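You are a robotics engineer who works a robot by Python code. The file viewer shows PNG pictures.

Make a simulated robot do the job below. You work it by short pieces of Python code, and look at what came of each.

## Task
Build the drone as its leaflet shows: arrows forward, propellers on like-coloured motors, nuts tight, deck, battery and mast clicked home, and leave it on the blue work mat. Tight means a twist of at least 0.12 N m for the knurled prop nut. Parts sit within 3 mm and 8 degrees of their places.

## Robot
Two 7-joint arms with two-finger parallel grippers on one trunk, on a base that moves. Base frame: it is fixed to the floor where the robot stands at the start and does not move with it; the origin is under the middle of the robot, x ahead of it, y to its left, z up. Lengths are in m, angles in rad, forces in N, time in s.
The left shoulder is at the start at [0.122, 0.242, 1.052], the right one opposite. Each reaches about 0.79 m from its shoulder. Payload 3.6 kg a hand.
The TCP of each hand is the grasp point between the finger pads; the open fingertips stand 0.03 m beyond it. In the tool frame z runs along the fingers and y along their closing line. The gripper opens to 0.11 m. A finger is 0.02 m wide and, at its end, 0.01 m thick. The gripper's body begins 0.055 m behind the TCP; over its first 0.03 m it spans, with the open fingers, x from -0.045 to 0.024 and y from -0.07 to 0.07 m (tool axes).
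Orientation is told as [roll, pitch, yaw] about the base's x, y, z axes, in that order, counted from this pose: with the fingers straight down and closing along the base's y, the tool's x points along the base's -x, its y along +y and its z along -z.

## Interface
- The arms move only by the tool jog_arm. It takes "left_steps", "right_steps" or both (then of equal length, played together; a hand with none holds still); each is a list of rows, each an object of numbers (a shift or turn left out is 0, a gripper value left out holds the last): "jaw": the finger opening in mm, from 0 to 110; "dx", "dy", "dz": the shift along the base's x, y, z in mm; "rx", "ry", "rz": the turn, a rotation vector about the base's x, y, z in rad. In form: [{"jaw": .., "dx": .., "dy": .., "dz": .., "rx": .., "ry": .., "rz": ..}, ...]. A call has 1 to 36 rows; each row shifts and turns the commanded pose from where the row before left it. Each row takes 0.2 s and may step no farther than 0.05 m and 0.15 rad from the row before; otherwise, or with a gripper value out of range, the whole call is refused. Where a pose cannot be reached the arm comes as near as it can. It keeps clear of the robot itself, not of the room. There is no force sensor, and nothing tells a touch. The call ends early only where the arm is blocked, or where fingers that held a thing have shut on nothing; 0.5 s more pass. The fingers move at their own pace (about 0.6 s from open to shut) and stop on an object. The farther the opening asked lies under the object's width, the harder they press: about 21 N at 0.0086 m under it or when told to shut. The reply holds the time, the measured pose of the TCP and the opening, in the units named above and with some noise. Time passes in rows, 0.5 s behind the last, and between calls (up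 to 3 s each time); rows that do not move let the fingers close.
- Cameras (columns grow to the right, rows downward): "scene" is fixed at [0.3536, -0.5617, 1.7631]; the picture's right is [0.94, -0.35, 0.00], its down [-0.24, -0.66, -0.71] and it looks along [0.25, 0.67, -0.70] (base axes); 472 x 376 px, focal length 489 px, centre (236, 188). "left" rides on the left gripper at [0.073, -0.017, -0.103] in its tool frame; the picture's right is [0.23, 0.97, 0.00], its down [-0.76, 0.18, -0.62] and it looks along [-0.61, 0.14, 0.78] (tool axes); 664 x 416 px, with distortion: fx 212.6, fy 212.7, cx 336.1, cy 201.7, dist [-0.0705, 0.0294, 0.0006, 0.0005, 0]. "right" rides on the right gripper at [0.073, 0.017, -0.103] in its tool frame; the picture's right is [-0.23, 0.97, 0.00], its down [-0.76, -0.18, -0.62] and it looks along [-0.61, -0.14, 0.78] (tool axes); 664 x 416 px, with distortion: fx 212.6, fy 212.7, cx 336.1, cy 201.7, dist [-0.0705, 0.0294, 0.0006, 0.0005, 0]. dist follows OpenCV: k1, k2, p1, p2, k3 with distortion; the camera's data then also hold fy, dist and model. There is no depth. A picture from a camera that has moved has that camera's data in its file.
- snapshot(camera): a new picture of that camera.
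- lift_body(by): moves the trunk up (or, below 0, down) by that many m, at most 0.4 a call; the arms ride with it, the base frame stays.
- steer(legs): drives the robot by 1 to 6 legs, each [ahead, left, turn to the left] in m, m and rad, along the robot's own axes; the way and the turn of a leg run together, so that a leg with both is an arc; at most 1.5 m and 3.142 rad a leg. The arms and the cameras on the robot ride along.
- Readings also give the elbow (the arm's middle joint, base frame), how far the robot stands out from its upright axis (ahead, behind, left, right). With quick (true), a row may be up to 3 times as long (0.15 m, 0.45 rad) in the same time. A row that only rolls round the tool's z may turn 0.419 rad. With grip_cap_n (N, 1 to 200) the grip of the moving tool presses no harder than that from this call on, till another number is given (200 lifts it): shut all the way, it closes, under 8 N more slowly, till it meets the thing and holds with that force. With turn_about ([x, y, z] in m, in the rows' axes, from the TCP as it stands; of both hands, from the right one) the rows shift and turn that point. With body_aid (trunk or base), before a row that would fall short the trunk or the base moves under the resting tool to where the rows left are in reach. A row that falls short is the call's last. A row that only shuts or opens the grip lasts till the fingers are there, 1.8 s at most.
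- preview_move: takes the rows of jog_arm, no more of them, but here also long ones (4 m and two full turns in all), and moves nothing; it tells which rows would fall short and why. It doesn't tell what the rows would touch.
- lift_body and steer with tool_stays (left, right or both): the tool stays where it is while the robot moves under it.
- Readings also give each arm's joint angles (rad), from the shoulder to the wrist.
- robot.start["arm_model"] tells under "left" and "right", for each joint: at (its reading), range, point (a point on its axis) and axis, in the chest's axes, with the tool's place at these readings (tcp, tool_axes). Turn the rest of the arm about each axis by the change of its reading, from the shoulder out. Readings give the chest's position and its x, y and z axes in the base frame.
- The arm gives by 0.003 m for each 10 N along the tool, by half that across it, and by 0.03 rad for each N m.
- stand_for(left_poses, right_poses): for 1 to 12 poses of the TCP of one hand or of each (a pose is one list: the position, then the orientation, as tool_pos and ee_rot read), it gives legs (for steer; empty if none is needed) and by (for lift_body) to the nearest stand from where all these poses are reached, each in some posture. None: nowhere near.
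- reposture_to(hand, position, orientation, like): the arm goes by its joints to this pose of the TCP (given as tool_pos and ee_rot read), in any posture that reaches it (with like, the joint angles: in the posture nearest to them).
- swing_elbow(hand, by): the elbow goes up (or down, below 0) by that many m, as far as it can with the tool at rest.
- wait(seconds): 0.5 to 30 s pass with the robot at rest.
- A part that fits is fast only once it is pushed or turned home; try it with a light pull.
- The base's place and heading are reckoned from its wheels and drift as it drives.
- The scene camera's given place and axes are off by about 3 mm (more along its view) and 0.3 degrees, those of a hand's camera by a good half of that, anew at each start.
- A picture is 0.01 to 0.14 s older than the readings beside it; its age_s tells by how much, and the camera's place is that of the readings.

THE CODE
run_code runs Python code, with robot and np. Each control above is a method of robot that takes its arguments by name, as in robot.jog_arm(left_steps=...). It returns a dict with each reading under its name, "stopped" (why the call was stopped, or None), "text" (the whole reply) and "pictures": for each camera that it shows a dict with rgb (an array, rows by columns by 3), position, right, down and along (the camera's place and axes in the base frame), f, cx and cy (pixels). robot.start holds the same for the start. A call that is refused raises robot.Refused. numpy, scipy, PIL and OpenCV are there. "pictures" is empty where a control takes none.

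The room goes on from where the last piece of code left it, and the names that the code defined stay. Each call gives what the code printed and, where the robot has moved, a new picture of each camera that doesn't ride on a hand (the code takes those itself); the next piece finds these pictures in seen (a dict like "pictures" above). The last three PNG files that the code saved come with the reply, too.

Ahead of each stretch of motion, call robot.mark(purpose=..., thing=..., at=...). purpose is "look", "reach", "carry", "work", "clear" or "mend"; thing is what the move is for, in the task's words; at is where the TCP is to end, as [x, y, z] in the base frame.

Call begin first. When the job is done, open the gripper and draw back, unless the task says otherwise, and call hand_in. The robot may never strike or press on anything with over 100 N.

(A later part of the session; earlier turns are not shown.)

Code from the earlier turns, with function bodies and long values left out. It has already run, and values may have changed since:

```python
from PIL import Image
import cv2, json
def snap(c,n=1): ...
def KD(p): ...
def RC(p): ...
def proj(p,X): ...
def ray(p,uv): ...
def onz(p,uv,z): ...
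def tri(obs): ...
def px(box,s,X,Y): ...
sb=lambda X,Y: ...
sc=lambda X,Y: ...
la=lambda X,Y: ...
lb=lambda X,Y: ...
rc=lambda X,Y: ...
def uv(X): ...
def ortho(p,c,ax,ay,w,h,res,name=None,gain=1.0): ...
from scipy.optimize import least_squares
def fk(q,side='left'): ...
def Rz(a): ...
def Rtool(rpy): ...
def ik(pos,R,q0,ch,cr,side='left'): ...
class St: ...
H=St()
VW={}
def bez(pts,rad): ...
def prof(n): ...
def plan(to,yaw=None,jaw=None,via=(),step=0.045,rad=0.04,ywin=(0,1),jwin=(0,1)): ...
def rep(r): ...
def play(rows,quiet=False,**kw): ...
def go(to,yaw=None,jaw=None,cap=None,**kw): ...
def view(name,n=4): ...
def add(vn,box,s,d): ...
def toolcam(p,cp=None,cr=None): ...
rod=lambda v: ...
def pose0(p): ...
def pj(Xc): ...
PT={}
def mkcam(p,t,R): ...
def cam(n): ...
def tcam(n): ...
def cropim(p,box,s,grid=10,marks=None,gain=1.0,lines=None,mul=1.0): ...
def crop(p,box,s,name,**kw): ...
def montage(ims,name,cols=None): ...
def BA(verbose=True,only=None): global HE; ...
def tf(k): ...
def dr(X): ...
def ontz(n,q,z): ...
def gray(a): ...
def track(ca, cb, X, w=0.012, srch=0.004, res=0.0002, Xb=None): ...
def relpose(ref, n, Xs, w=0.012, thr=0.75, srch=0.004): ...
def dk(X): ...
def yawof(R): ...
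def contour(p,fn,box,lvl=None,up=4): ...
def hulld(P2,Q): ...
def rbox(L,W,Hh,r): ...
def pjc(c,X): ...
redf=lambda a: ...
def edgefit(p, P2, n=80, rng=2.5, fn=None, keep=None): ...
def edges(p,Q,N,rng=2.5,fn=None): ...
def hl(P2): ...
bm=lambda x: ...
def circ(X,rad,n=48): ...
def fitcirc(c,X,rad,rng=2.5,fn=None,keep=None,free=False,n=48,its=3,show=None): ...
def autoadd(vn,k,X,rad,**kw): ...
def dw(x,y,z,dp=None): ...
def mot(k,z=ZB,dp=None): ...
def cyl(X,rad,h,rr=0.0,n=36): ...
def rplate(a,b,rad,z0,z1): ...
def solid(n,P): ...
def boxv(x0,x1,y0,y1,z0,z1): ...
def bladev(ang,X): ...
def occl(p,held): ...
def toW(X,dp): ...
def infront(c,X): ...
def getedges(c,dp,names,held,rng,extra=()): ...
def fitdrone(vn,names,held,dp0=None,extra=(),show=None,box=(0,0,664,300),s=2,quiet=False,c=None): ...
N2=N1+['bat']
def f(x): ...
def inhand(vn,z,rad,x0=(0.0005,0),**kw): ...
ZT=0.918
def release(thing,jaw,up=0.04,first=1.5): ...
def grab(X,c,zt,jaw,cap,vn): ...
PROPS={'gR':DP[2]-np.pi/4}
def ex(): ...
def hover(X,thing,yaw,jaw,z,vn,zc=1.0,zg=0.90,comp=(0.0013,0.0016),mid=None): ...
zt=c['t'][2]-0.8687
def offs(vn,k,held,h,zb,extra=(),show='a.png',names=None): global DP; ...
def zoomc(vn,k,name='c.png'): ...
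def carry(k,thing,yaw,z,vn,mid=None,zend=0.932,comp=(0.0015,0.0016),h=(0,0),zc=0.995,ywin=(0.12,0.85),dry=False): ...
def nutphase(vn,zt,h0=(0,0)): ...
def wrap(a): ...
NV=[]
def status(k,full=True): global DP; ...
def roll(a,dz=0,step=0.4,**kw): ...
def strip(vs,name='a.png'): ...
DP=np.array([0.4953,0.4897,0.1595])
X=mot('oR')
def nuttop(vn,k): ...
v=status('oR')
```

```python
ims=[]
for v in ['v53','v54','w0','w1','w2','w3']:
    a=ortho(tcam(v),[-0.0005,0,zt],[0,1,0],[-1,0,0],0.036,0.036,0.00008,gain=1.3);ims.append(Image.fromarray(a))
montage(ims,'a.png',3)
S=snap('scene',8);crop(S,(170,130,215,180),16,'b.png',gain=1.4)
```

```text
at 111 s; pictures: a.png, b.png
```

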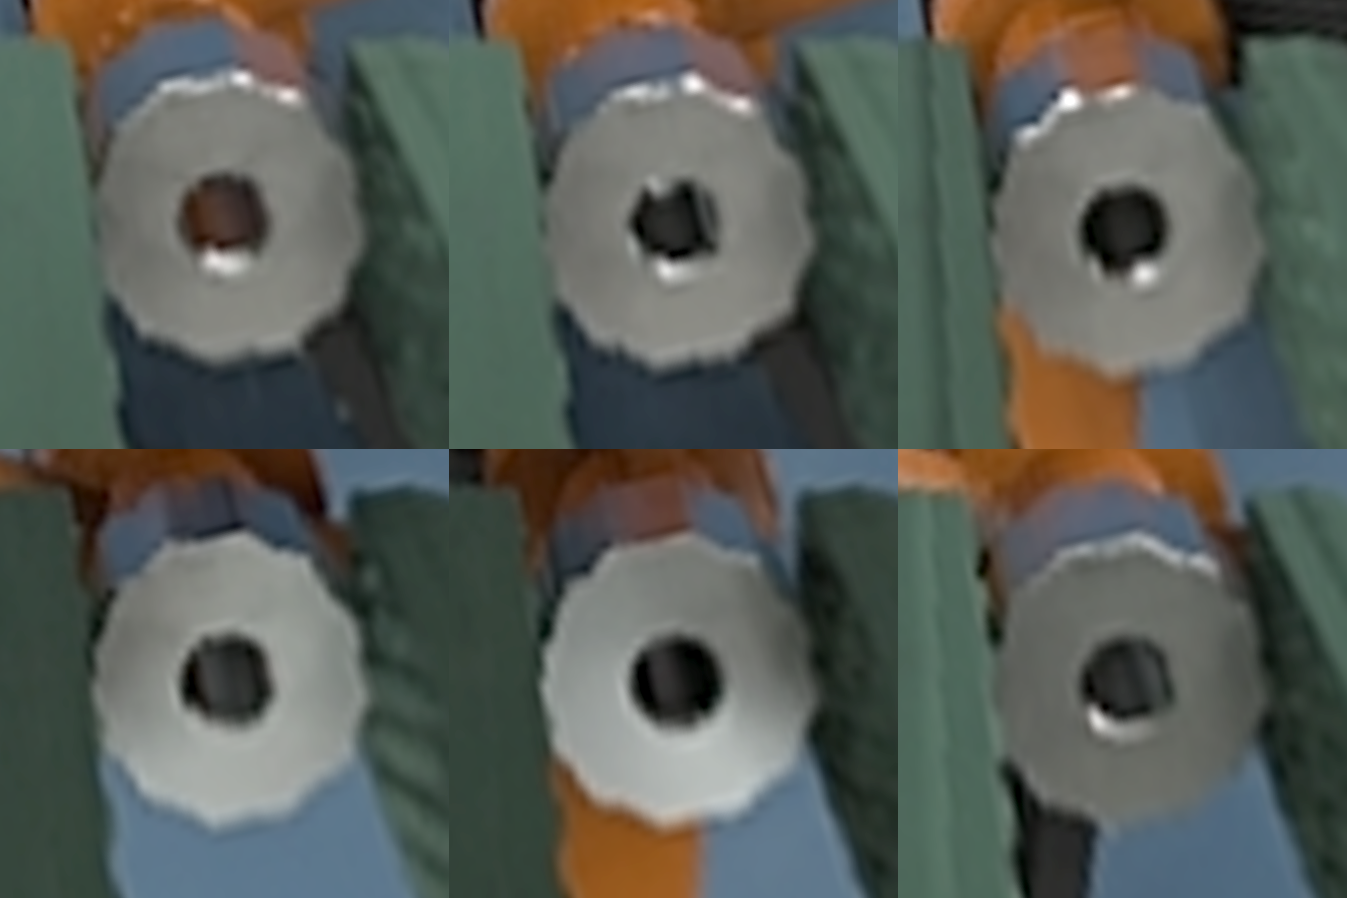

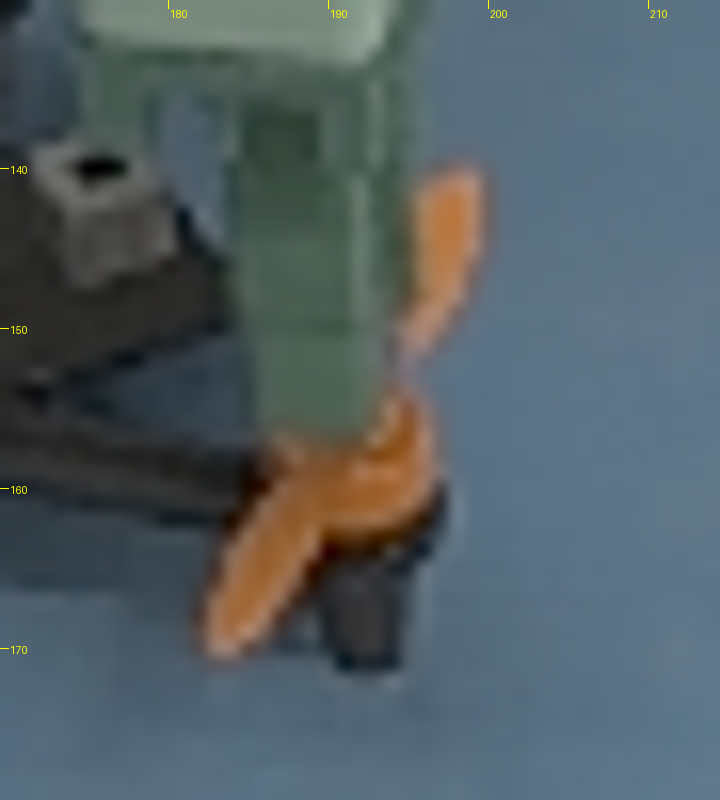

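```python
def imshift(va,vb,box):
    x0,y0,x1,y1=box;A=gray(VW[va]['rgb'])[y0:y1,x0:x1];B=gray(VW[vb]['rgb']);W=np.array([[1,0,x0],[0,1,y0]],np.float32)
    cc,W=cv2.findTransformECC(A,B,W,cv2.MOTION_TRANSLATION,(3,100,1e-6),None,1);return (W[:,2]-[x0,y0]).round(2),round(cc,3)
play([dict(dz=2),dict(dz=2)],quiet=True,grip_cap_n=10);v=status('oR')
print('motor',imshift('w3',v,(318,122,360,148)),'nut',imshift('w3',v,(326,160,352,186)),'gF',imshift('w3',v,(400,190,500,235)))
montage([cropim(VW[x],(200,90,560,260),3,gain=1.3,grid=50) for x in ['w3',v]],'a.png',1)
```

```text
w4 yaw -3.65 lag mrad 2.3 t-cmd [-2.8 -0.8  0.9] z 0.9489 relz 0.9464 axis off [ 0.4 -0. ] drone [495.1 490.3 163.    2.5] 40 w 0.0223 nut (5.3, 0.32, array([-1.35,  0.22]))
motor (array([ 0.08, -0.05]), 0.995) nut (array([-0.05,  0.11]), 0.98) gF (array([-0.3 , -0.41]), 0.971)
at 112 s; pictures: scene, a.png
```

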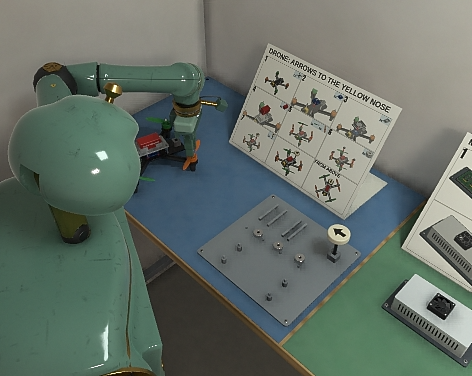

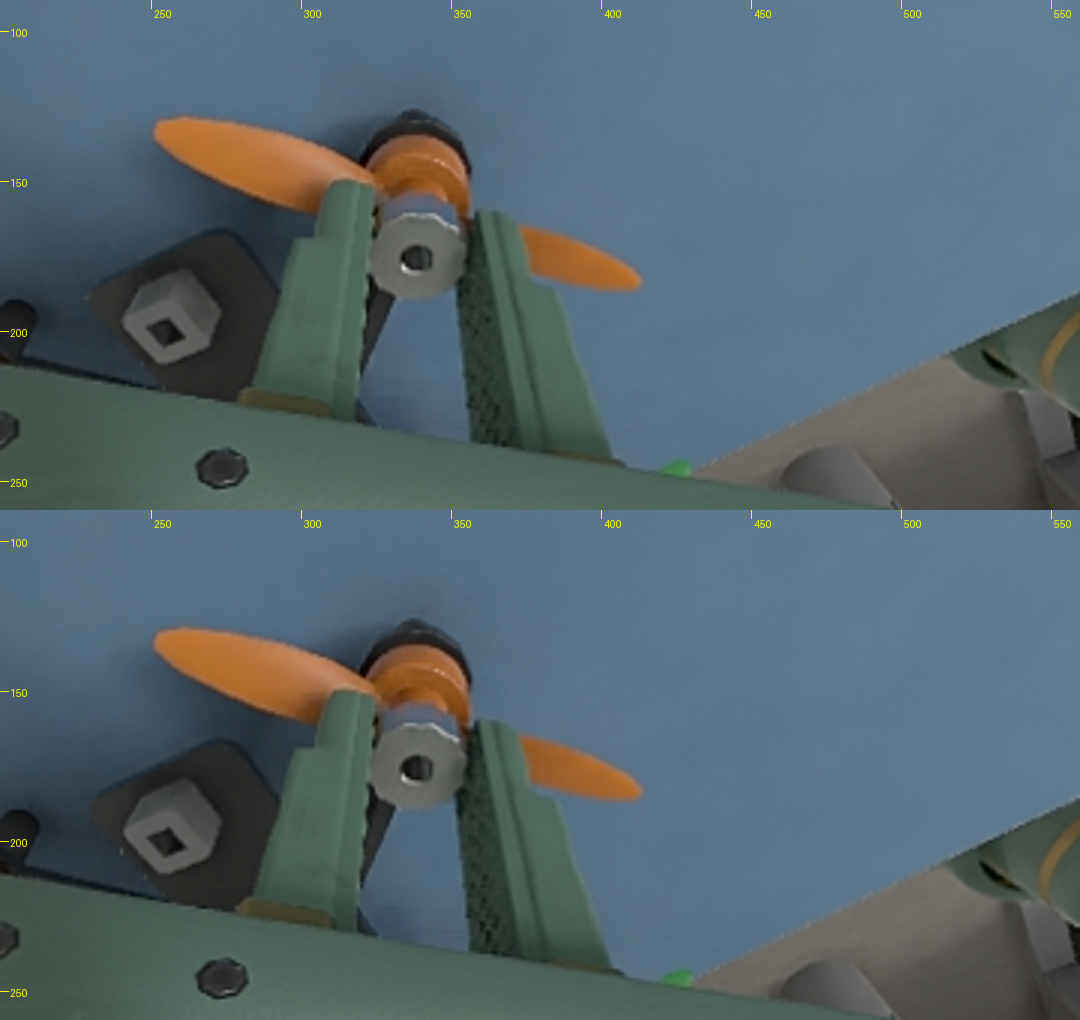

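```python
def rewind(a,dz=0,cap=6):
    n=int(np.ceil(a/0.41))
    rows=([dict(dz=dz)] if dz else [])+[dict(jaw=30)]+[dict(rz=a/n)]*n+[dict(jaw=0)]
    return play(rows,quiet=True,grip_cap_n=cap)
def seg(k,a,dz=0,**kw):
    roll(a,dz=dz,**kw);v=status(k);print('   nut top',nuttop(v,k));assert abs(VW[v]['dp'][2]-DP[2])<0.015;return v
rewind(5.55,dz=-2.5);v=status('oR');print(nuttop(v,'oR'))
seg('oR',-np.radians(105),dz=-0.4);strip(NV[-2:])
```

```text
w5 yaw 1.9 lag mrad 4.8 t-cmd [-1.4 -1.8  2.4] z 0.9479 relz 0.9469 axis off [0.1 0.2] drone [496.1 489.6 163.1   1. ] 31 w 0.0224 nut (-5.5, 0.29, array([-1.1 ,  0.36]))
0.9281
w6 yaw 0.067 lag mrad -1.6 t-cmd [-2.5 -1.9  1.4] z 0.9465 relz 0.9461 axis off [-0.  -0.3] drone [495.5 489.7 156.9   0.4] 83 w 0.0224 nut (-4.8, 0.39, array([-1.07,  0.33]))
   nut top 0.9276
at 119 s; pictures: scene, a.png
```

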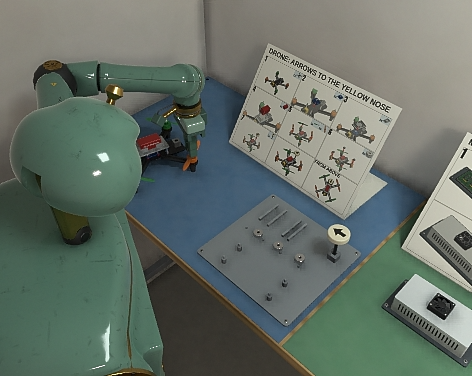

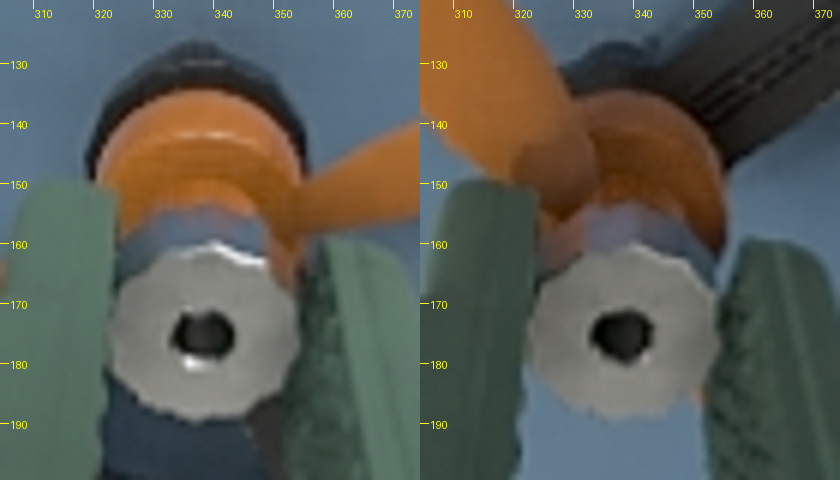

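```python
def dph(a,b): return (nutphase(b,zt,(-0.001,0))[0]-nutphase(a,zt,(-0.001,0))[0]+15)%30-15
for i in range(2):
    seg('oR',-np.radians(105),dz=-0.4);d=dph(NV[-2],NV[-1]);print('slip',d)
    if abs(d)>3: break
strip(NV[-3:])
```

```text
w7 yaw -1.765 lag mrad -6.0 t-cmd [-2.3 -2.3  1.9] z 0.9466 relz 0.9463 axis off [ 0.1 -0.1] drone [495.7 489.7 156.3   0.3] 110 w 0.0224 nut (-5.5, 0.25, array([-1.15,  0.36]))
   nut top 0.9277
slip -0.5
w8 yaw -3.598 lag mrad -1.4 t-cmd [-1.9 -1.8  2. ] z 0.9463 relz 0.9454 axis off [0.2 0.2] drone [496.  489.7 161.1   1. ] 47 w 0.0225 nut (-5.6, 0.18, array([-1.04,  0.15]))
   nut top 0.9268
slip -0.3999999999999986
at 122 s; pictures: scene, a.png
```

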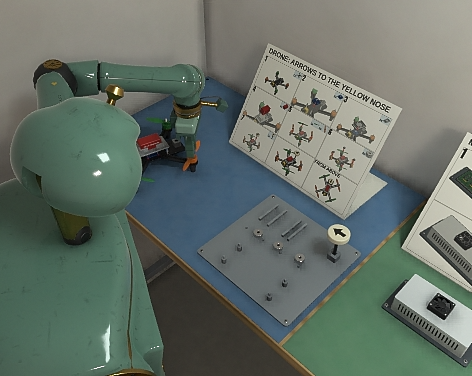

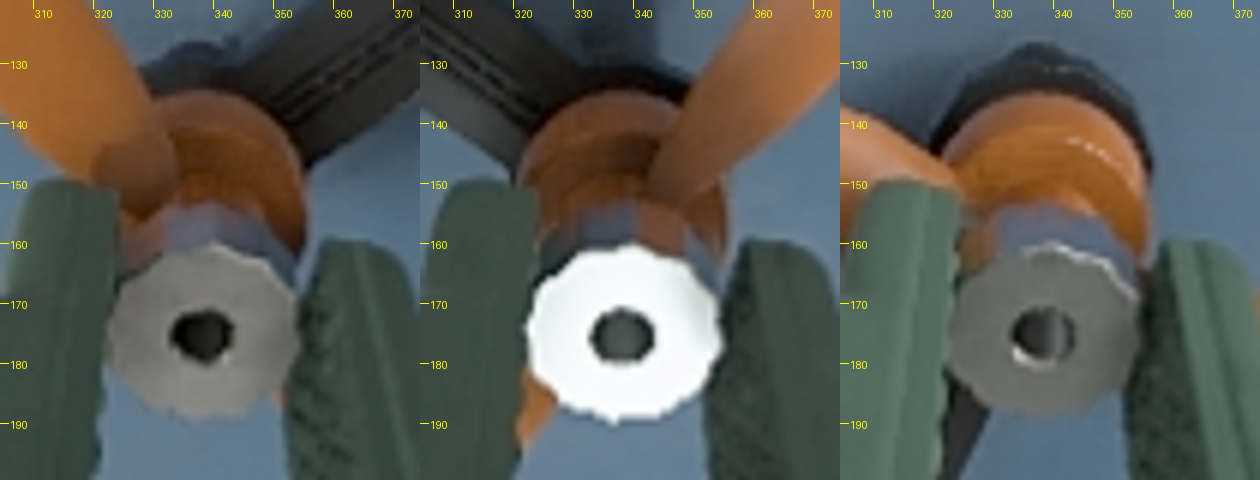

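```python
done=False
for st in range(2):
    rewind(1.9-H.yaw);v=status('oR');print('   nut top',nuttop(v,'oR'))
    for i in range(3):
        seg('oR',-np.radians(105),dz=-0.25 if i else 0);d=dph(NV[-2],NV[-1]);print('   slip',round(d,1))
        if abs(d)>2.5: done=True;break
    if done: break
strip(NV[-3:])
```

```text
w9 yaw 1.9 lag mrad -1.0 t-cmd [-1.8 -2.   2.4] z 0.9467 relz 0.9451 axis off [0.1 0.2] drone [496.1 489.8 158.4   1.5] 32 w 0.0228 nut (7.6, 0.2, array([-1.68,  0.45]))
   nut top 0.9273
w10 yaw 0.067 lag mrad -1.3 t-cmd [-1.3 -1.7  1.2] z 0.9455 relz 0.9447 axis off [ 0.  -0.4] drone [496.4 489.5 159.1   0.8] 82 w 0.0228 nut (3.1, 0.18, array([-1.61,  0.46]))
   nut top 0.9272
   slip -5.3
at 128 s; pictures: scene, a.png
```

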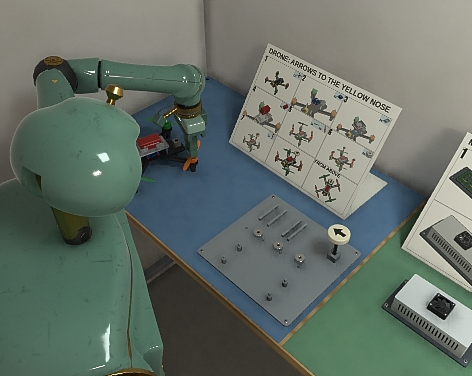

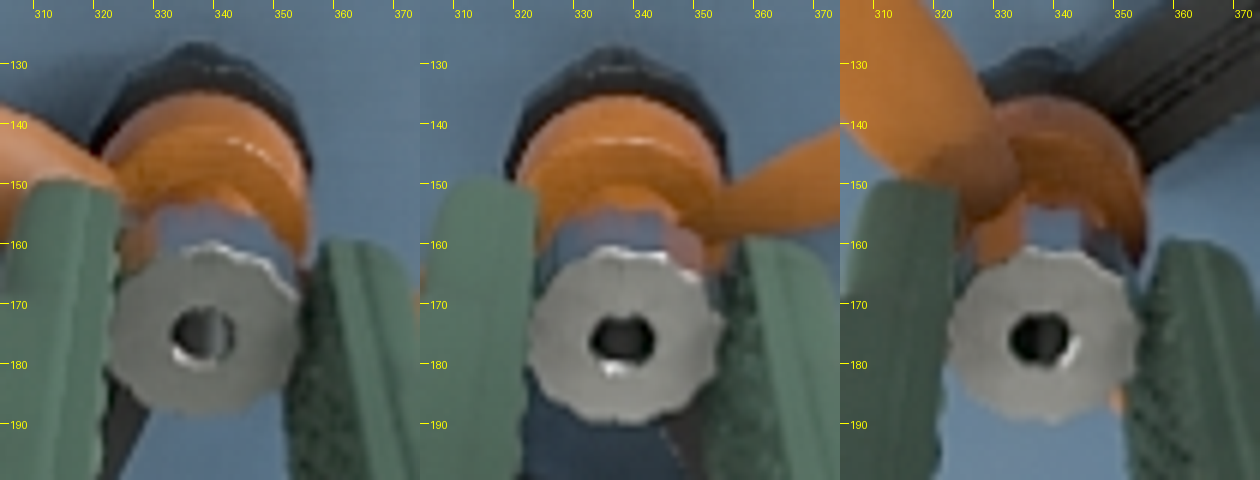

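```python
seg('oR',-np.radians(42));print('slip',dph(NV[-2],NV[-1]))
def tops(vs,name='a.png'): montage([Image.fromarray(ortho(tcam(v),[-0.001,0,zt],[0,1,0],[-1,0,0],0.036,0.036,0.00008,gain=1.3)) for v in vs],name,3)
tops(NV[-3:])
```

```text
w11 yaw -0.666 lag mrad -1.2 t-cmd [-1.5 -1.7  1.1] z 0.9454 relz 0.9448 axis off [-0.  -0.1] drone [496.4 490.  157.1   0.7] 41 w 0.0228 nut (7.1, 0.22, array([-1.48,  0.38]))
   nut top 0.9267
slip 5.199999999999999
at 129 s; pictures: scene, a.png
```

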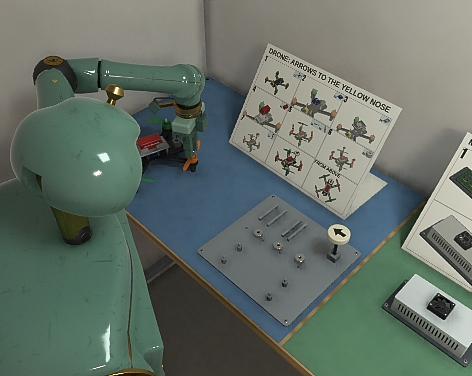

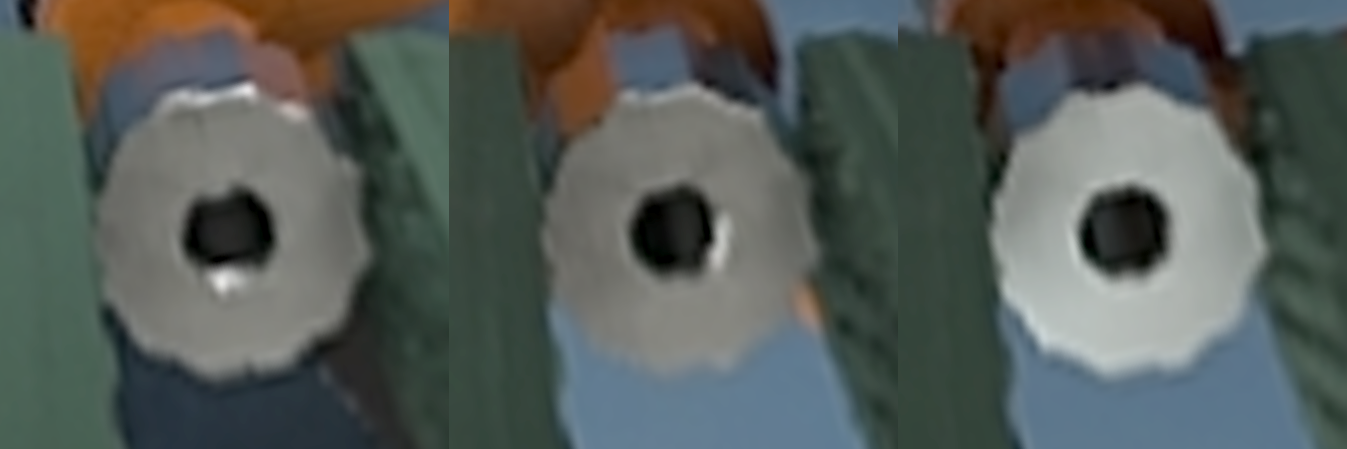

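```python
def nutphase(vn,zt,h0=(-0.001,0)):
    key=('ph',round(zt,5))
    if key in VW[vn]: return VW[vn][key]
    tc=tcam(vn);X=np.array([h0[0],h0[1],zt]);n=180;a=np.arange(n)*2*np.pi/n
    X,_,_=fitcirc(tc,X,0.0111,rng=3,keep=lambda D,Q:np.abs(D[:,0])>0.1)
    for it in range(2):
        Q=pjc(tc,circ(X,0.0111,n));Tn=np.roll(Q,-1,0)-np.roll(Q,1,0);Tn/=np.linalg.norm(Tn,axis=1)[:,None];N=np.c_[Tn[:,1],-Tn[:,0]]
        E,g=edges(tc,Q,N,1.4);W=np.array([onz(tc,e,zt) for e in E])[:,:2]*1000
        rr=np.linalg.norm(W-X[:2]*1000,axis=1);w=np.clip((g-8)/25,0,1)*np.where(np.cos(a)<-0.1,1,0.6)
        A=np.c_[np.ones(n),np.cos(a),np.sin(a),np.cos(12*a),np.sin(12*a),np.cos(2*a),np.sin(2*a),np.cos(3*a),np.sin(3*a)]
        co=least_squares(lambda x:np.r_[w*(A@x-rr),x[5:]*2],np.r_[11.1,np.zeros(8)],loss='soft_l1',f_scale=0.1).x;X[:2]+=co[1:3]/1000
    VW[vn][key]=(round(float(np.degrees(np.arctan2(co[4],co[3]))/12),1),round(float(np.hypot(co[3],co[4])),2),(X[:2]*1000).round(2));return VW[vn][key]
for v in ['v51','v52','v53','v54']+NV: print(v,nutphase(v,zt),nuttop(v,'oR') if v[0]=='w' else '')
```

```text
v51 (6.1, 0.26, array([ 0.13, -0.04])) 
v52 (6.2, 0.22, array([0.15, 0.12])) 
v53 (6.2, 0.24, array([0.15, 0.11])) 
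v54 (7.7, 0.24, array([-0.34,  0.24])) 
w0 (5.5, 0.27, array([-0.92,  0.27])) 0.9283
w1 (4.8, 0.23, array([-0.92,  0.32])) 0.9284
w2 (5.2, 0.23, array([-0.97,  0.29])) 0.9288
w3 (5.8, 0.27, array([-1.11,  0.22])) 0.9277
w4 (5.9, 0.3, array([-1.13,  0.21])) 0.9284
w5 (-6.5, 0.3, array([-1.06,  0.32])) 0.928
w6 (-6.4, 0.29, array([-1.08,  0.42])) 0.9277
w7 (-7.3, 0.26, array([-1.19,  0.26])) 0.9277
w8 (-8.1, 0.24, array([-1.05,  0.32])) 0.9269
w9 (7.9, 0.26, array([-1.5 ,  0.39])) 0.9269
w10 (6.4, 0.26, array([-1.57,  0.38])) 0.927
w11 (7.7, 0.27, array([-1.48,  0.32])) 0.9267
at 129 s; pictures: none, as the robot has not moved
```

```python
done=False
seg('oR',-np.radians(165),dz=-0.4);d=dph(NV[-2],NV[-1]);print('   slip',round(d,1));done=abs(d)>3.5
if not done:
    rewind(1.9-H.yaw);v=status('oR');print('   nut top',nuttop(v,'oR'))
    for i in range(3):
        seg('oR',-np.radians(105),dz=-0.25 if i else 0);d=dph(NV[-2],NV[-1]);print('   slip',round(d,1))
        if abs(d)>3.5: done=True;break
tops(NV[-3:])
```

```text
w12 yaw -3.545 lag mrad -2.2 t-cmd [-2.1 -2.   2. ] z 0.9459 relz 0.9444 axis off [0.1 0.2] drone [495.6 489.6 160.9   1.5] 50 w 0.0228 nut (7.7, 0.27, array([-1.3 ,  0.23]))
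   nut top 0.9261
   slip 0.0
w13 yaw 1.9 lag mrad 2.1 t-cmd [-2.9 -2.9  1.7] z 0.9456 relz 0.9448 axis off [-0.   0.5] drone [494.7 489.3 158.2   0.8] 32 w 0.0226 nut (-10.9, 0.32, array([-1.56,  0.37]))
   nut top 0.9261
w14 yaw 0.067 lag mrad -0.3 t-cmd [-2.  -1.5  1.7] z 0.9456 relz 0.9447 axis off [0.7 0.1] drone [496.2 489.8 162.4   0.9] 82 w 0.0224 nut (-10.4, 0.24, array([-1.41,  0.37]))
   nut top 0.9255
   slip 0.5
w15 yaw -1.765 lag mrad -4.2 t-cmd [-2.  -3.8  1.6] z 0.9453 relz 0.9449 axis off [-0.1 -0.7] drone [496.2 487.9 150.6   0.3] 106 w 0.0226 nut (-12.6, 0.25, array([-1.75,  0.26]))
   nut top 0.9261
   slip -2.2
w16 yaw -3.598 lag mrad 1.7 t-cmd [-2.  -1.9  1.6] z 0.945 relz 0.9439 axis off [-0.3  0.4] drone [495.5 490.1 158.7   1.1] 46 w 0.0226 nut (-13.3, 0.33, array([-1.41,  0.32]))
   nut top 0.9251
   slip -0.7
at 140 s; pictures: scene, a.png
```

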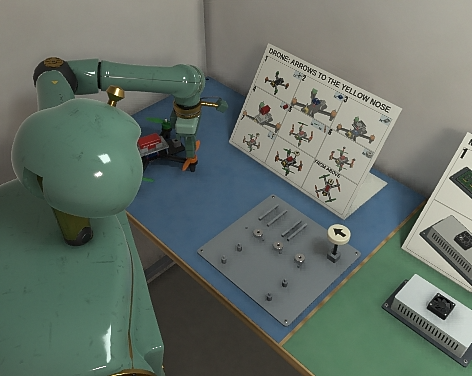

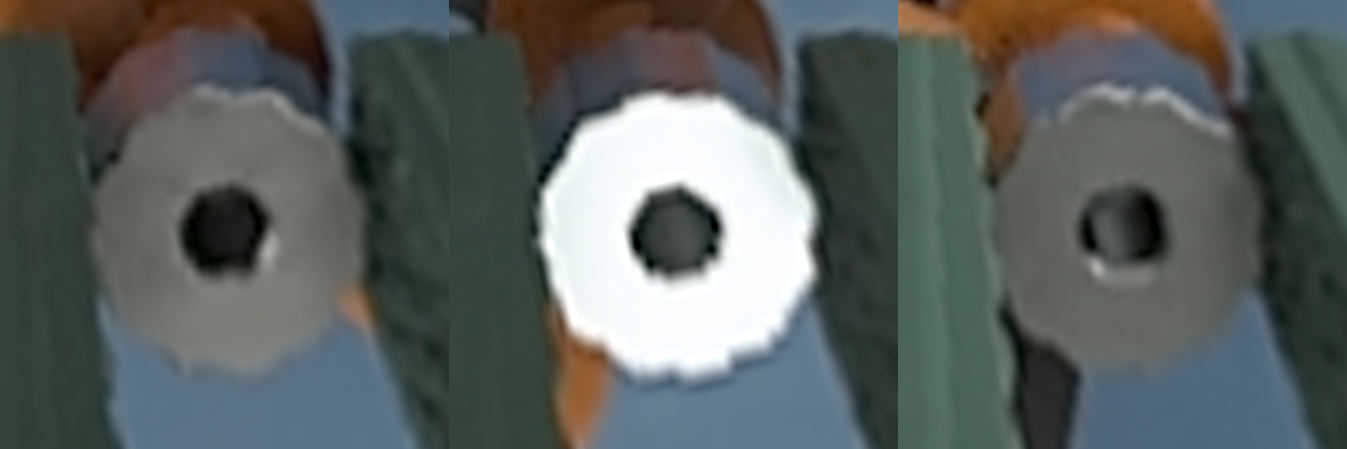

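```python
def propang(vn,k,a0):
    p=VW[vn];c=mkcam(p,*pose0(p));dp=p.get('dp',np.r_[DP,0]);X=mot(k,0.9065+dp[3],dp);res=0.0005
    a=ortho(c,X,[1,0,0],[0,1,0],0.14,0.14,res).astype(float);n=a.shape[0];g=(np.arange(n)+.5)*res-0.07;gx,gy=np.meshgrid(g,g);rr=np.hypot(gx,gy)
    m=((a[...,0]>1.35*a[...,1])&(a[...,0]>1.6*a[...,2])&(a[...,0]>45)) if k[0]=='o' else ((a[...,1]>1.45*a[...,0])&(a[...,1]>1.45*a[...,2])&(a[...,1]>40))
    an=np.arctan2(gy,gx);out=[]
    for s in (0,np.pi):
        d=wrap(an-a0-s);mm=m&(rr>0.035)&(rr<0.06)&(np.abs(d)<1.0)
        if mm.sum()>400: out.append((round(float(np.degrees(d[mm].mean())),1),int(mm.sum())))
    return out
for v in ['v49','v52','w0','w3','w5','w6','w8','w9','w10','w12','w13','w14','w15','w16']: print(v,propang(v,'oR',PROPS['oR']))
rewind(1.9-H.yaw);v=status('oR');print('   nut top',nuttop(v,'oR'))
for i in range(3):
    v=seg('oR',-np.radians(105),dz=-0.2 if i==1 else 0);d=dph(NV[-2],NV[-1]);pa=propang(v,'oR',PROPS['oR']);print('   slip',round(d,1),pa)
    if abs(d)>3.5 or any(abs(x[0])>5 for x in pa): break
tops(NV[-3:])
```

```text
v49 [(0.5, 1339), (0.2, 1218)]
v52 [(-0.2, 1414), (0.6, 1115)]
w0 [(3.8, 716), (0.6, 1203)]
w3 [(0.7, 1514), (0.8, 1084)]
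w5 [(0.5, 1273), (-0.2, 1094)]
w6 [(-0.4, 1319)]
w8 [(1.5, 1519), (0.1, 1045)]
w9 [(0.2, 1271), (-0.4, 1082)]
w10 [(-0.3, 1307)]
w12 [(1.6, 1513), (0.7, 921)]
w13 [(0.1, 1278), (-0.4, 1083)]
w14 [(-0.2, 1338)]
w15 [(0.0, 1149)]
w16 [(1.4, 1522), (0.2, 983)]
w17 yaw 1.9 lag mrad -0.4 t-cmd [-2.3 -2.7  1.8] z 0.9452 relz 0.9448 axis off [0.2 0. ] drone [495.8 489.2 155.9   0.5] 30 w 0.0227 nut (1.4, 0.27, array([-0.45,  0.12]))
   nut top 0.9252
w18 yaw 0.067 lag mrad -4.7 t-cmd [-2.2 -2.5  1.8] z 0.9452 relz 0.9446 axis off [-0.1 -0.2] drone [495.7 489.2 155.3   0.6] 81 w 0.0227 nut (-3.1, 0.28, array([-0.34,  0.12]))
   nut top 0.9251
   slip -4.5 [(-0.5, 1321)]
at 146 s; pictures: scene, a.png
```

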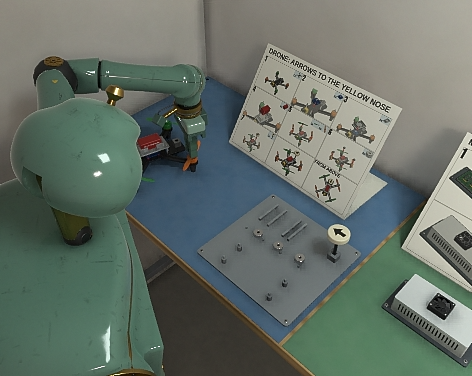

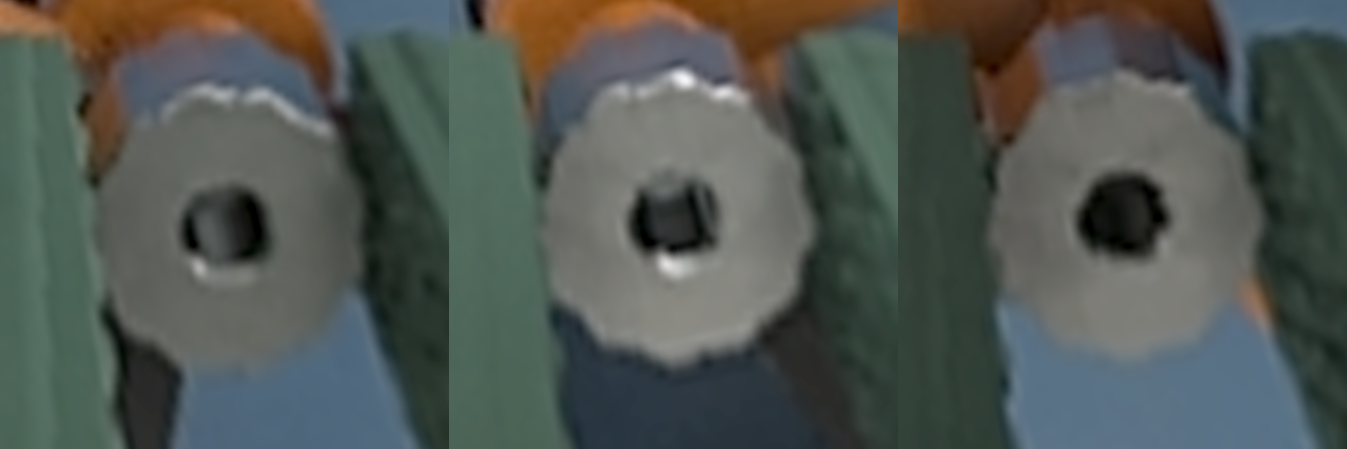

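```python
v=seg('oR',-np.radians(42));print('slip',dph(NV[-2],NV[-1]),propang(v,'oR',PROPS['oR']));tops(NV[-3:])
```

```text
w19 yaw -0.666 lag mrad -2.2 t-cmd [-1.2 -2.7  1.7] z 0.9451 relz 0.9445 axis off [-0.3  0.1] drone [496.4 489.  157.4   0.6] 41 w 0.0211 nut (6.9, 0.22, array([-0.27,  0.22]))
   nut top 0.925
slip 10.0 [(0.5, 1085), (-0.8, 1301)]
at 147 s; pictures: scene, a.png
```

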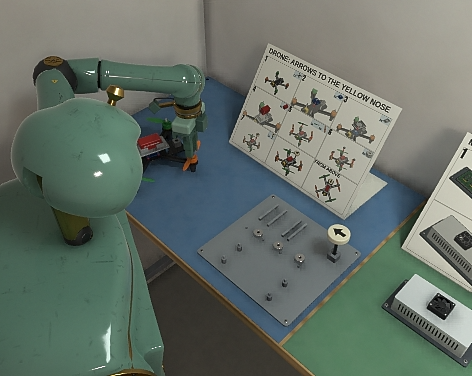

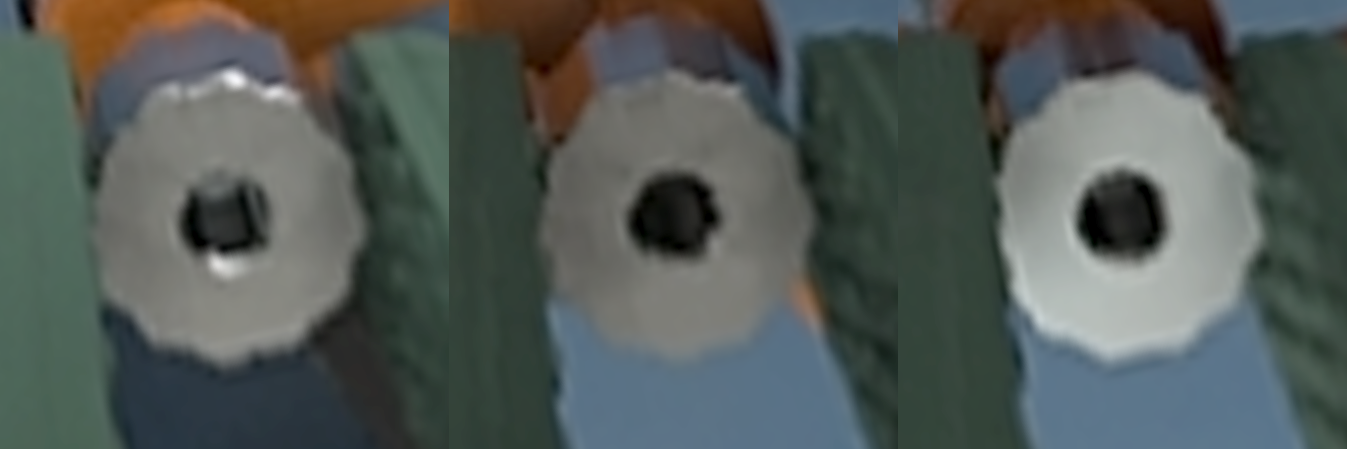

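```python
Sref=snap('scene',8)
def sshift(Sa,Sb,box):
    x0,y0,x1,y1=box;W=np.array([[1,0,x0],[0,1,y0]],np.float32)
    try: cc,W=cv2.findTransformECC(gray(Sa['rgb'])[y0:y1,x0:x1],gray(Sb['rgb']),W,cv2.MOTION_TRANSLATION,(3,100,1e-6),None,1)
    except Exception: return None
    return (W[:,2]-[x0,y0]).round(2),round(cc,3)
play([dict(jaw=0),dict(rz=-np.radians(6)),dict(rz=-np.radians(6))],quiet=True,grip_cap_n=14);v=status('oR');print('slip',dph(NV[-2],NV[-1]),propang(v,'oR',PROPS['oR']),nuttop(v,'oR'))
montage([cropim(VW[x],(0,0,664,260),2,gain=1.3,grid=50) for x in NV[-2:]],'a.png',1)
```

```text
w20 yaw -0.875 lag mrad 0.2 t-cmd [-1.9 -3.1  1.4] z 0.9448 relz 0.9445 axis off [-0.2  0.2] drone [496.  489.2 154.6   0.3] 40 w 0.0208 nut (7.4, 0.24, array([-0.39,  0.25]))
slip 0.5 [(0.3, 1083), (-0.9, 1323)] 0.9252
at 148 s; pictures: scene, a.png
```

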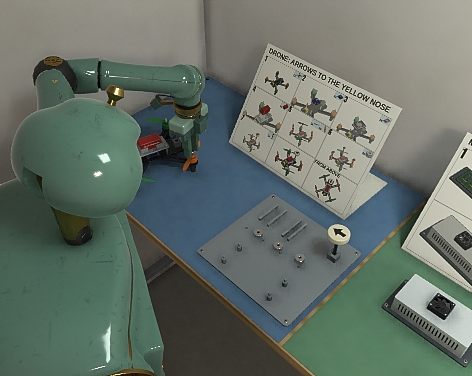

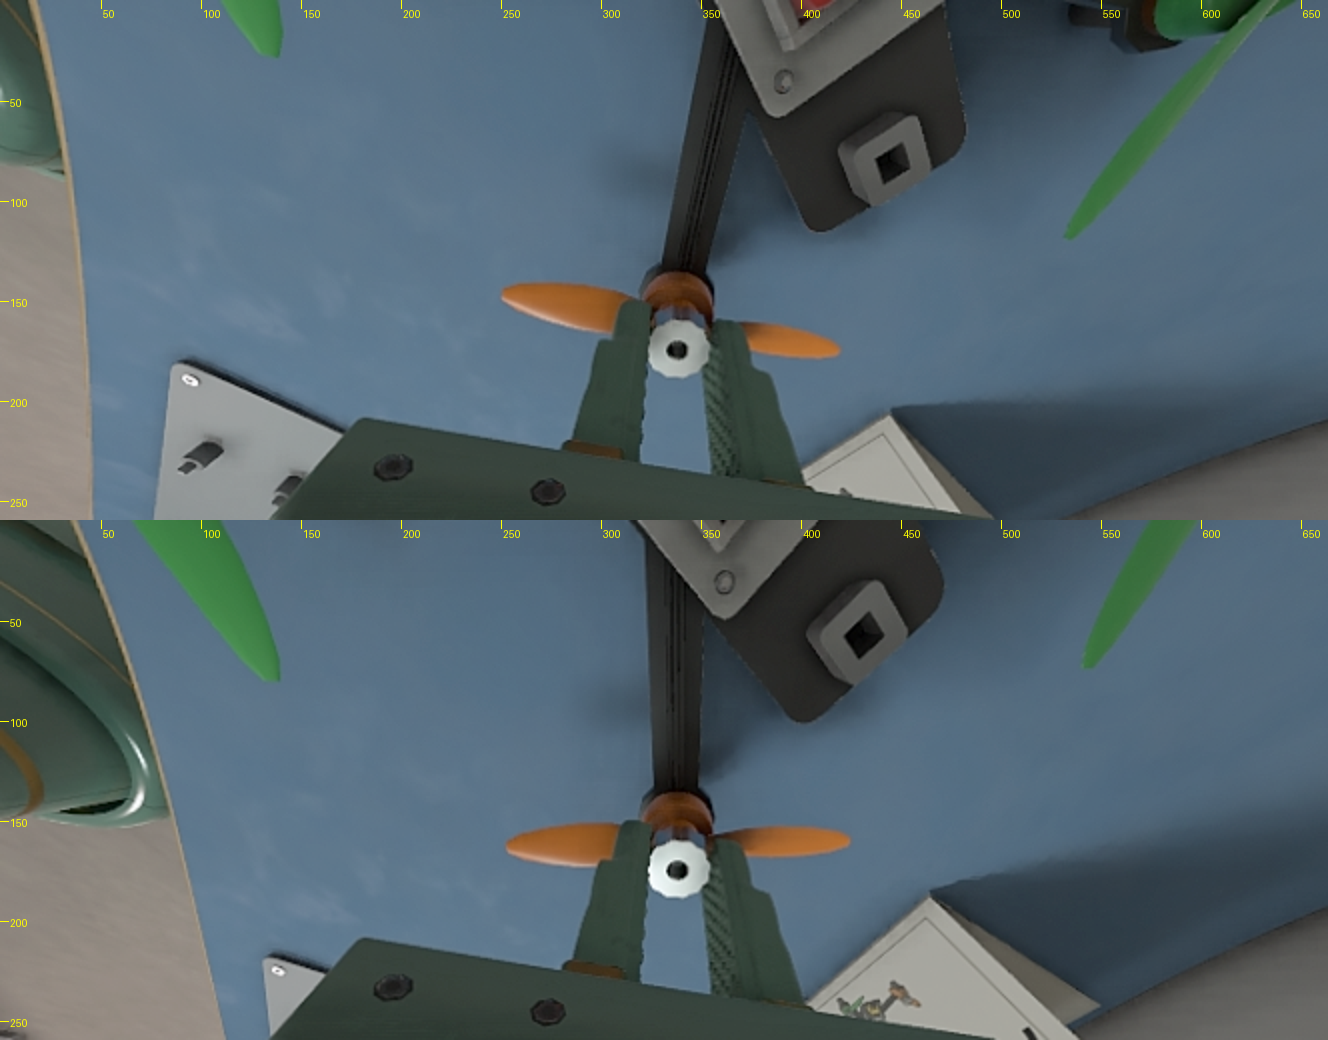

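```python
for i in range(4):
    play([dict(rz=-np.radians(7)),dict(rz=-np.radians(7))],quiet=True);v=status('oR');d=dph(NV[-2],NV[-1]);print('   slip',d,propang(v,'oR',PROPS['oR']),nuttop(v,'oR'))
    if abs(d)>3.5 or abs(VW[v]['dp'][2]-0.157)>0.012 or any(abs(x[0])>3 for x in propang(v,'oR',PROPS['oR'])): break
fitdrone(v,N2,'nut',extra=ex(),show='a.png');
```

```text
w21 yaw -1.119 lag mrad 0.1 t-cmd [-1.2 -3.1  1.8] z 0.9452 relz 0.9445 axis off [-0.1  0.2] drone [496.6 489.  156.2   0.7] 45 w 0.0208 nut (6.9, 0.25, array([-0.46,  0.25]))
   slip -0.5 [(0.5, 1081), (-0.8, 1336)] 0.9252
w22 yaw -1.364 lag mrad 0.9 t-cmd [-0.9 -2.2  2.3] z 0.9457 relz 0.9445 axis off [-0.   0.3] drone [496.9 489.7 157.8   1.3] 62 w 0.0208 nut (7.4, 0.24, array([-0.49,  0.25]))
   slip 0.5 [(0.5, 1091), (-1.8, 1102)] 0.9252
w23 yaw -1.608 lag mrad 6.5 t-cmd [-1.5 -2.3  1.6] z 0.945 relz 0.9446 axis off [-0.  -0.1] drone [496.4 489.6 154.4   0.4] 87 w 0.0209 nut (7.0, 0.23, array([-0.56,  0.28]))
   slip -0.40000000000000036 [(0.4, 1126)] 0.925
w24 yaw -1.852 lag mrad 0.0 t-cmd [-2.3 -3.6  2.6] z 0.946 relz 0.946 axis off [-0.2 -0.1] drone [495.6 488.6 153.8   0. ] 126 w 0.0222 nut (-9.1, 0.25, array([-0.29,  0.07]))
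   slip 13.899999999999999 [(-0.1, 1174)] 0.926
w24 drone [495.6 488.6 153.8   0. ] med 0.3 {'gF': 20, 'oR': 9, 'hole': 24, 'nose': 6, 'deck': 36, 'bat': 31}
at 151 s; pictures: scene, a.png
```

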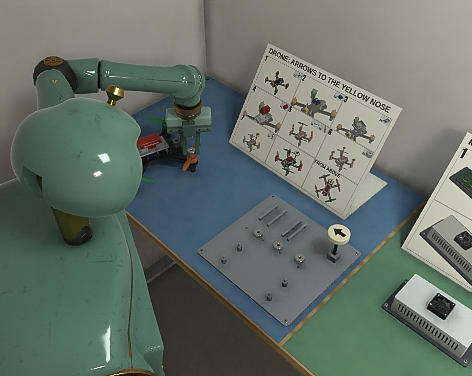

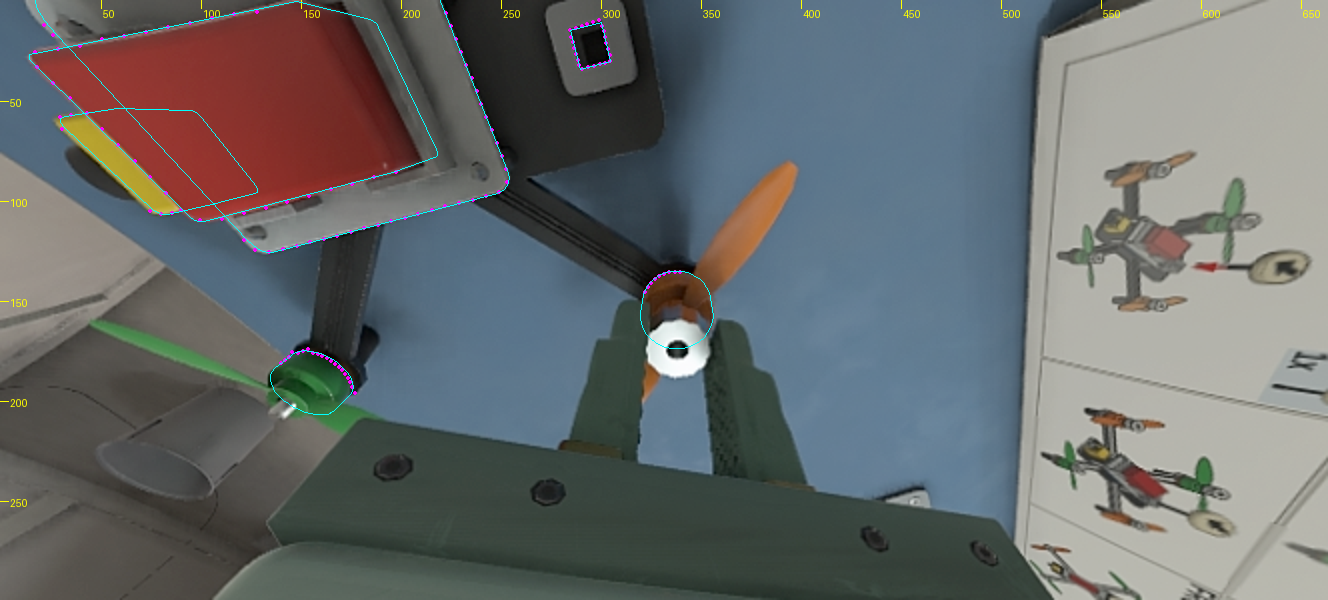

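```python
def rotbetween(va,vb,boxes):
    # yaw change of the hand between two still views, from patches of the surroundings
    p=VW[va];t,R=pose0(p);c=mkcam(p,t,R);obs=[]
    for b,z in boxes:
        try: s,cc=imshift(va,vb,b)
        except Exception: continue
        q=np.array([(b[0]+b[2])/2,(b[1]+b[3])/2]);X=onz(c,q,z) if z>0.5 else c['position']+z*ray(c,q);obs.append((X,q+s));print('   ',b,s,cc)
    XX=np.array([o[0] for o in obs]);UU=np.array([o[1] for o in obs])
    s=least_squares(lambda x:np.r_[(pjc(mkcam(p,t+x[:3]/1000,rod(x[3:]/1000)@R),XX)-UU).ravel()/0.05,x/np.array([.5,.5,1,1,1,20])],np.zeros(6))
    print('hand change mm/mrad',s.x.round(2));return s.x
play([dict(jaw=0),dict(rz=-np.radians(4))],quiet=True,grip_cap_n=20);va=status('oR');print('slip',dph(NV[-2],NV[-1]))
robot.mark(purpose='clear',thing='prop nut',at=list(H.p+[0,0,0.04]))
play([dict(jaw=31)],quiet=True);vb=status('oR')
rotbetween(va,vb,[((535,70,600,125),0.19),((525,200,590,250),0.23),((510,8,545,35),0.85),((440,238,470,253),0.855),((45,215,115,252),0.45)])
rotbetween(va,vb,[((272,4,322,52),0.9),((225,70,260,100),0.912),((115,105,150,132),0.912),((130,170,180,215),0.905)])
```

```text
w25 yaw -1.922 lag mrad 6.0 t-cmd [-1.7 -2.1  2.5] z 0.9459 relz 0.9458 axis off [-0.2 -0.1] drone [496.1 489.8 153.9   0.1] 141 w 0.022 nut (-11.8, 0.28, array([-0.34,  0.11]))
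slip -2.700000000000001
w26 yaw -1.922 lag mrad -3.8 t-cmd [-1.5 -3.1  3. ] z 0.9464 relz 0.9462 axis off [-0.4  0.5] drone [495.9 489.3 156.6   0.2] 143 w 0.0311 nut (-13.2, 0.3, array([ 0.15, -0.39]))
    (535, 70, 600, 125) [ 1.11 -3.64] 0.984
    (525, 200, 590, 250) [ 2.55 -2.31] 0.98
    (510, 8, 545, 35) [-0.62  3.72] 0.983
    (440, 238, 470, 253) [-1.3  -0.19] 0.973
    (45, 215, 115, 252) [3.92 1.64] 0.939
hand change mm/mrad [-3.93 -0.08  2.83 16.27 -5.3  -0.72]
    (272, 4, 322, 52) [-1.92 -0.26] 0.986
    (225, 70, 260, 100) [-0.91  0.59] 0.993
    (115, 105, 150, 132) [0.38 1.37] 0.97
    (130, 170, 180, 215) [1.32 1.05] 0.991
hand change mm/mrad [  0.18  -0.32   0.24  -1.28   0.63 -10.48]
at 153 s; pictures: scene
```

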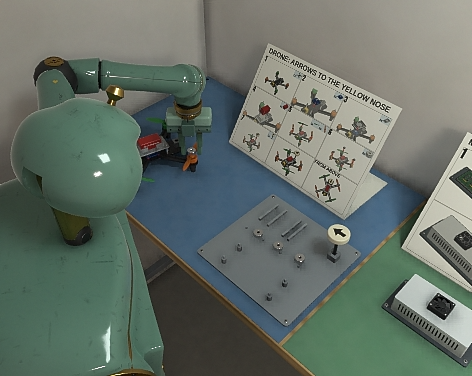

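```python
print(uv(onz(cam('v50'),(302.5,87),0.861)),tri([(cam('v50'),np.array([302.5,87])),(cam('v17'),px((0,0),2,923,169.5))]),uv(PT['n2']))
play([dict(dz=10),dict(dz=17),dict(dz=13)],quiet=True);p=view('v55');i1=cropim(p,(280,90,410,210),5,gain=1.4)
dp,E,c=fitdrone('v55',N2,None,extra=ex())
p=hover(PT['n2'],'prop nut',-0.75,31,0.912,'v56',zc=0.98,zg=0.889,comp=(0.0013,0.0016))
c=cam('v56');X,rad,e=fitcirc(c,PT['n2'],0.011,free=True,rng=3);print(X,rad,e,(X-c['t'])*1000)
montage([i1,cropim(p,(280,90,410,210),5,lines=[hl(pjc(c,circ(X,rad)))],gain=1.2)],'a.png')
```

```text
[ 0.6646 -0.1747  0.861 ] (array([0.6773, 0.1195, 0.858 ]), [array([-0. ,  0.1]), array([ 0. , -0.1])]) [ 0.6669 -0.1564  0.8687]
v55 drone [496.5 489.6 156.8  -0.5] med 0.23 {'gF': 20, 'oR': 26, 'hole': 24, 'nose': 11, 'deck': 65, 'bat': 33}
t 156.7 stop None cmd [0.6725 0.1382 0.912 ] -0.75 err mm [-1.  -1.   1.2] rot [0.002, 0.002, -0.748] w 0.0311 q [1.21, 0.86, -1.155, 1.967, 1.988, -2.11, 0.991]
[0.6714 0.1367 0.8687] 0.010921165939881858 0.14778981157523996 [ -0.353    0.0967 -44.5638]
at 157 s; pictures: scene, a.png
```

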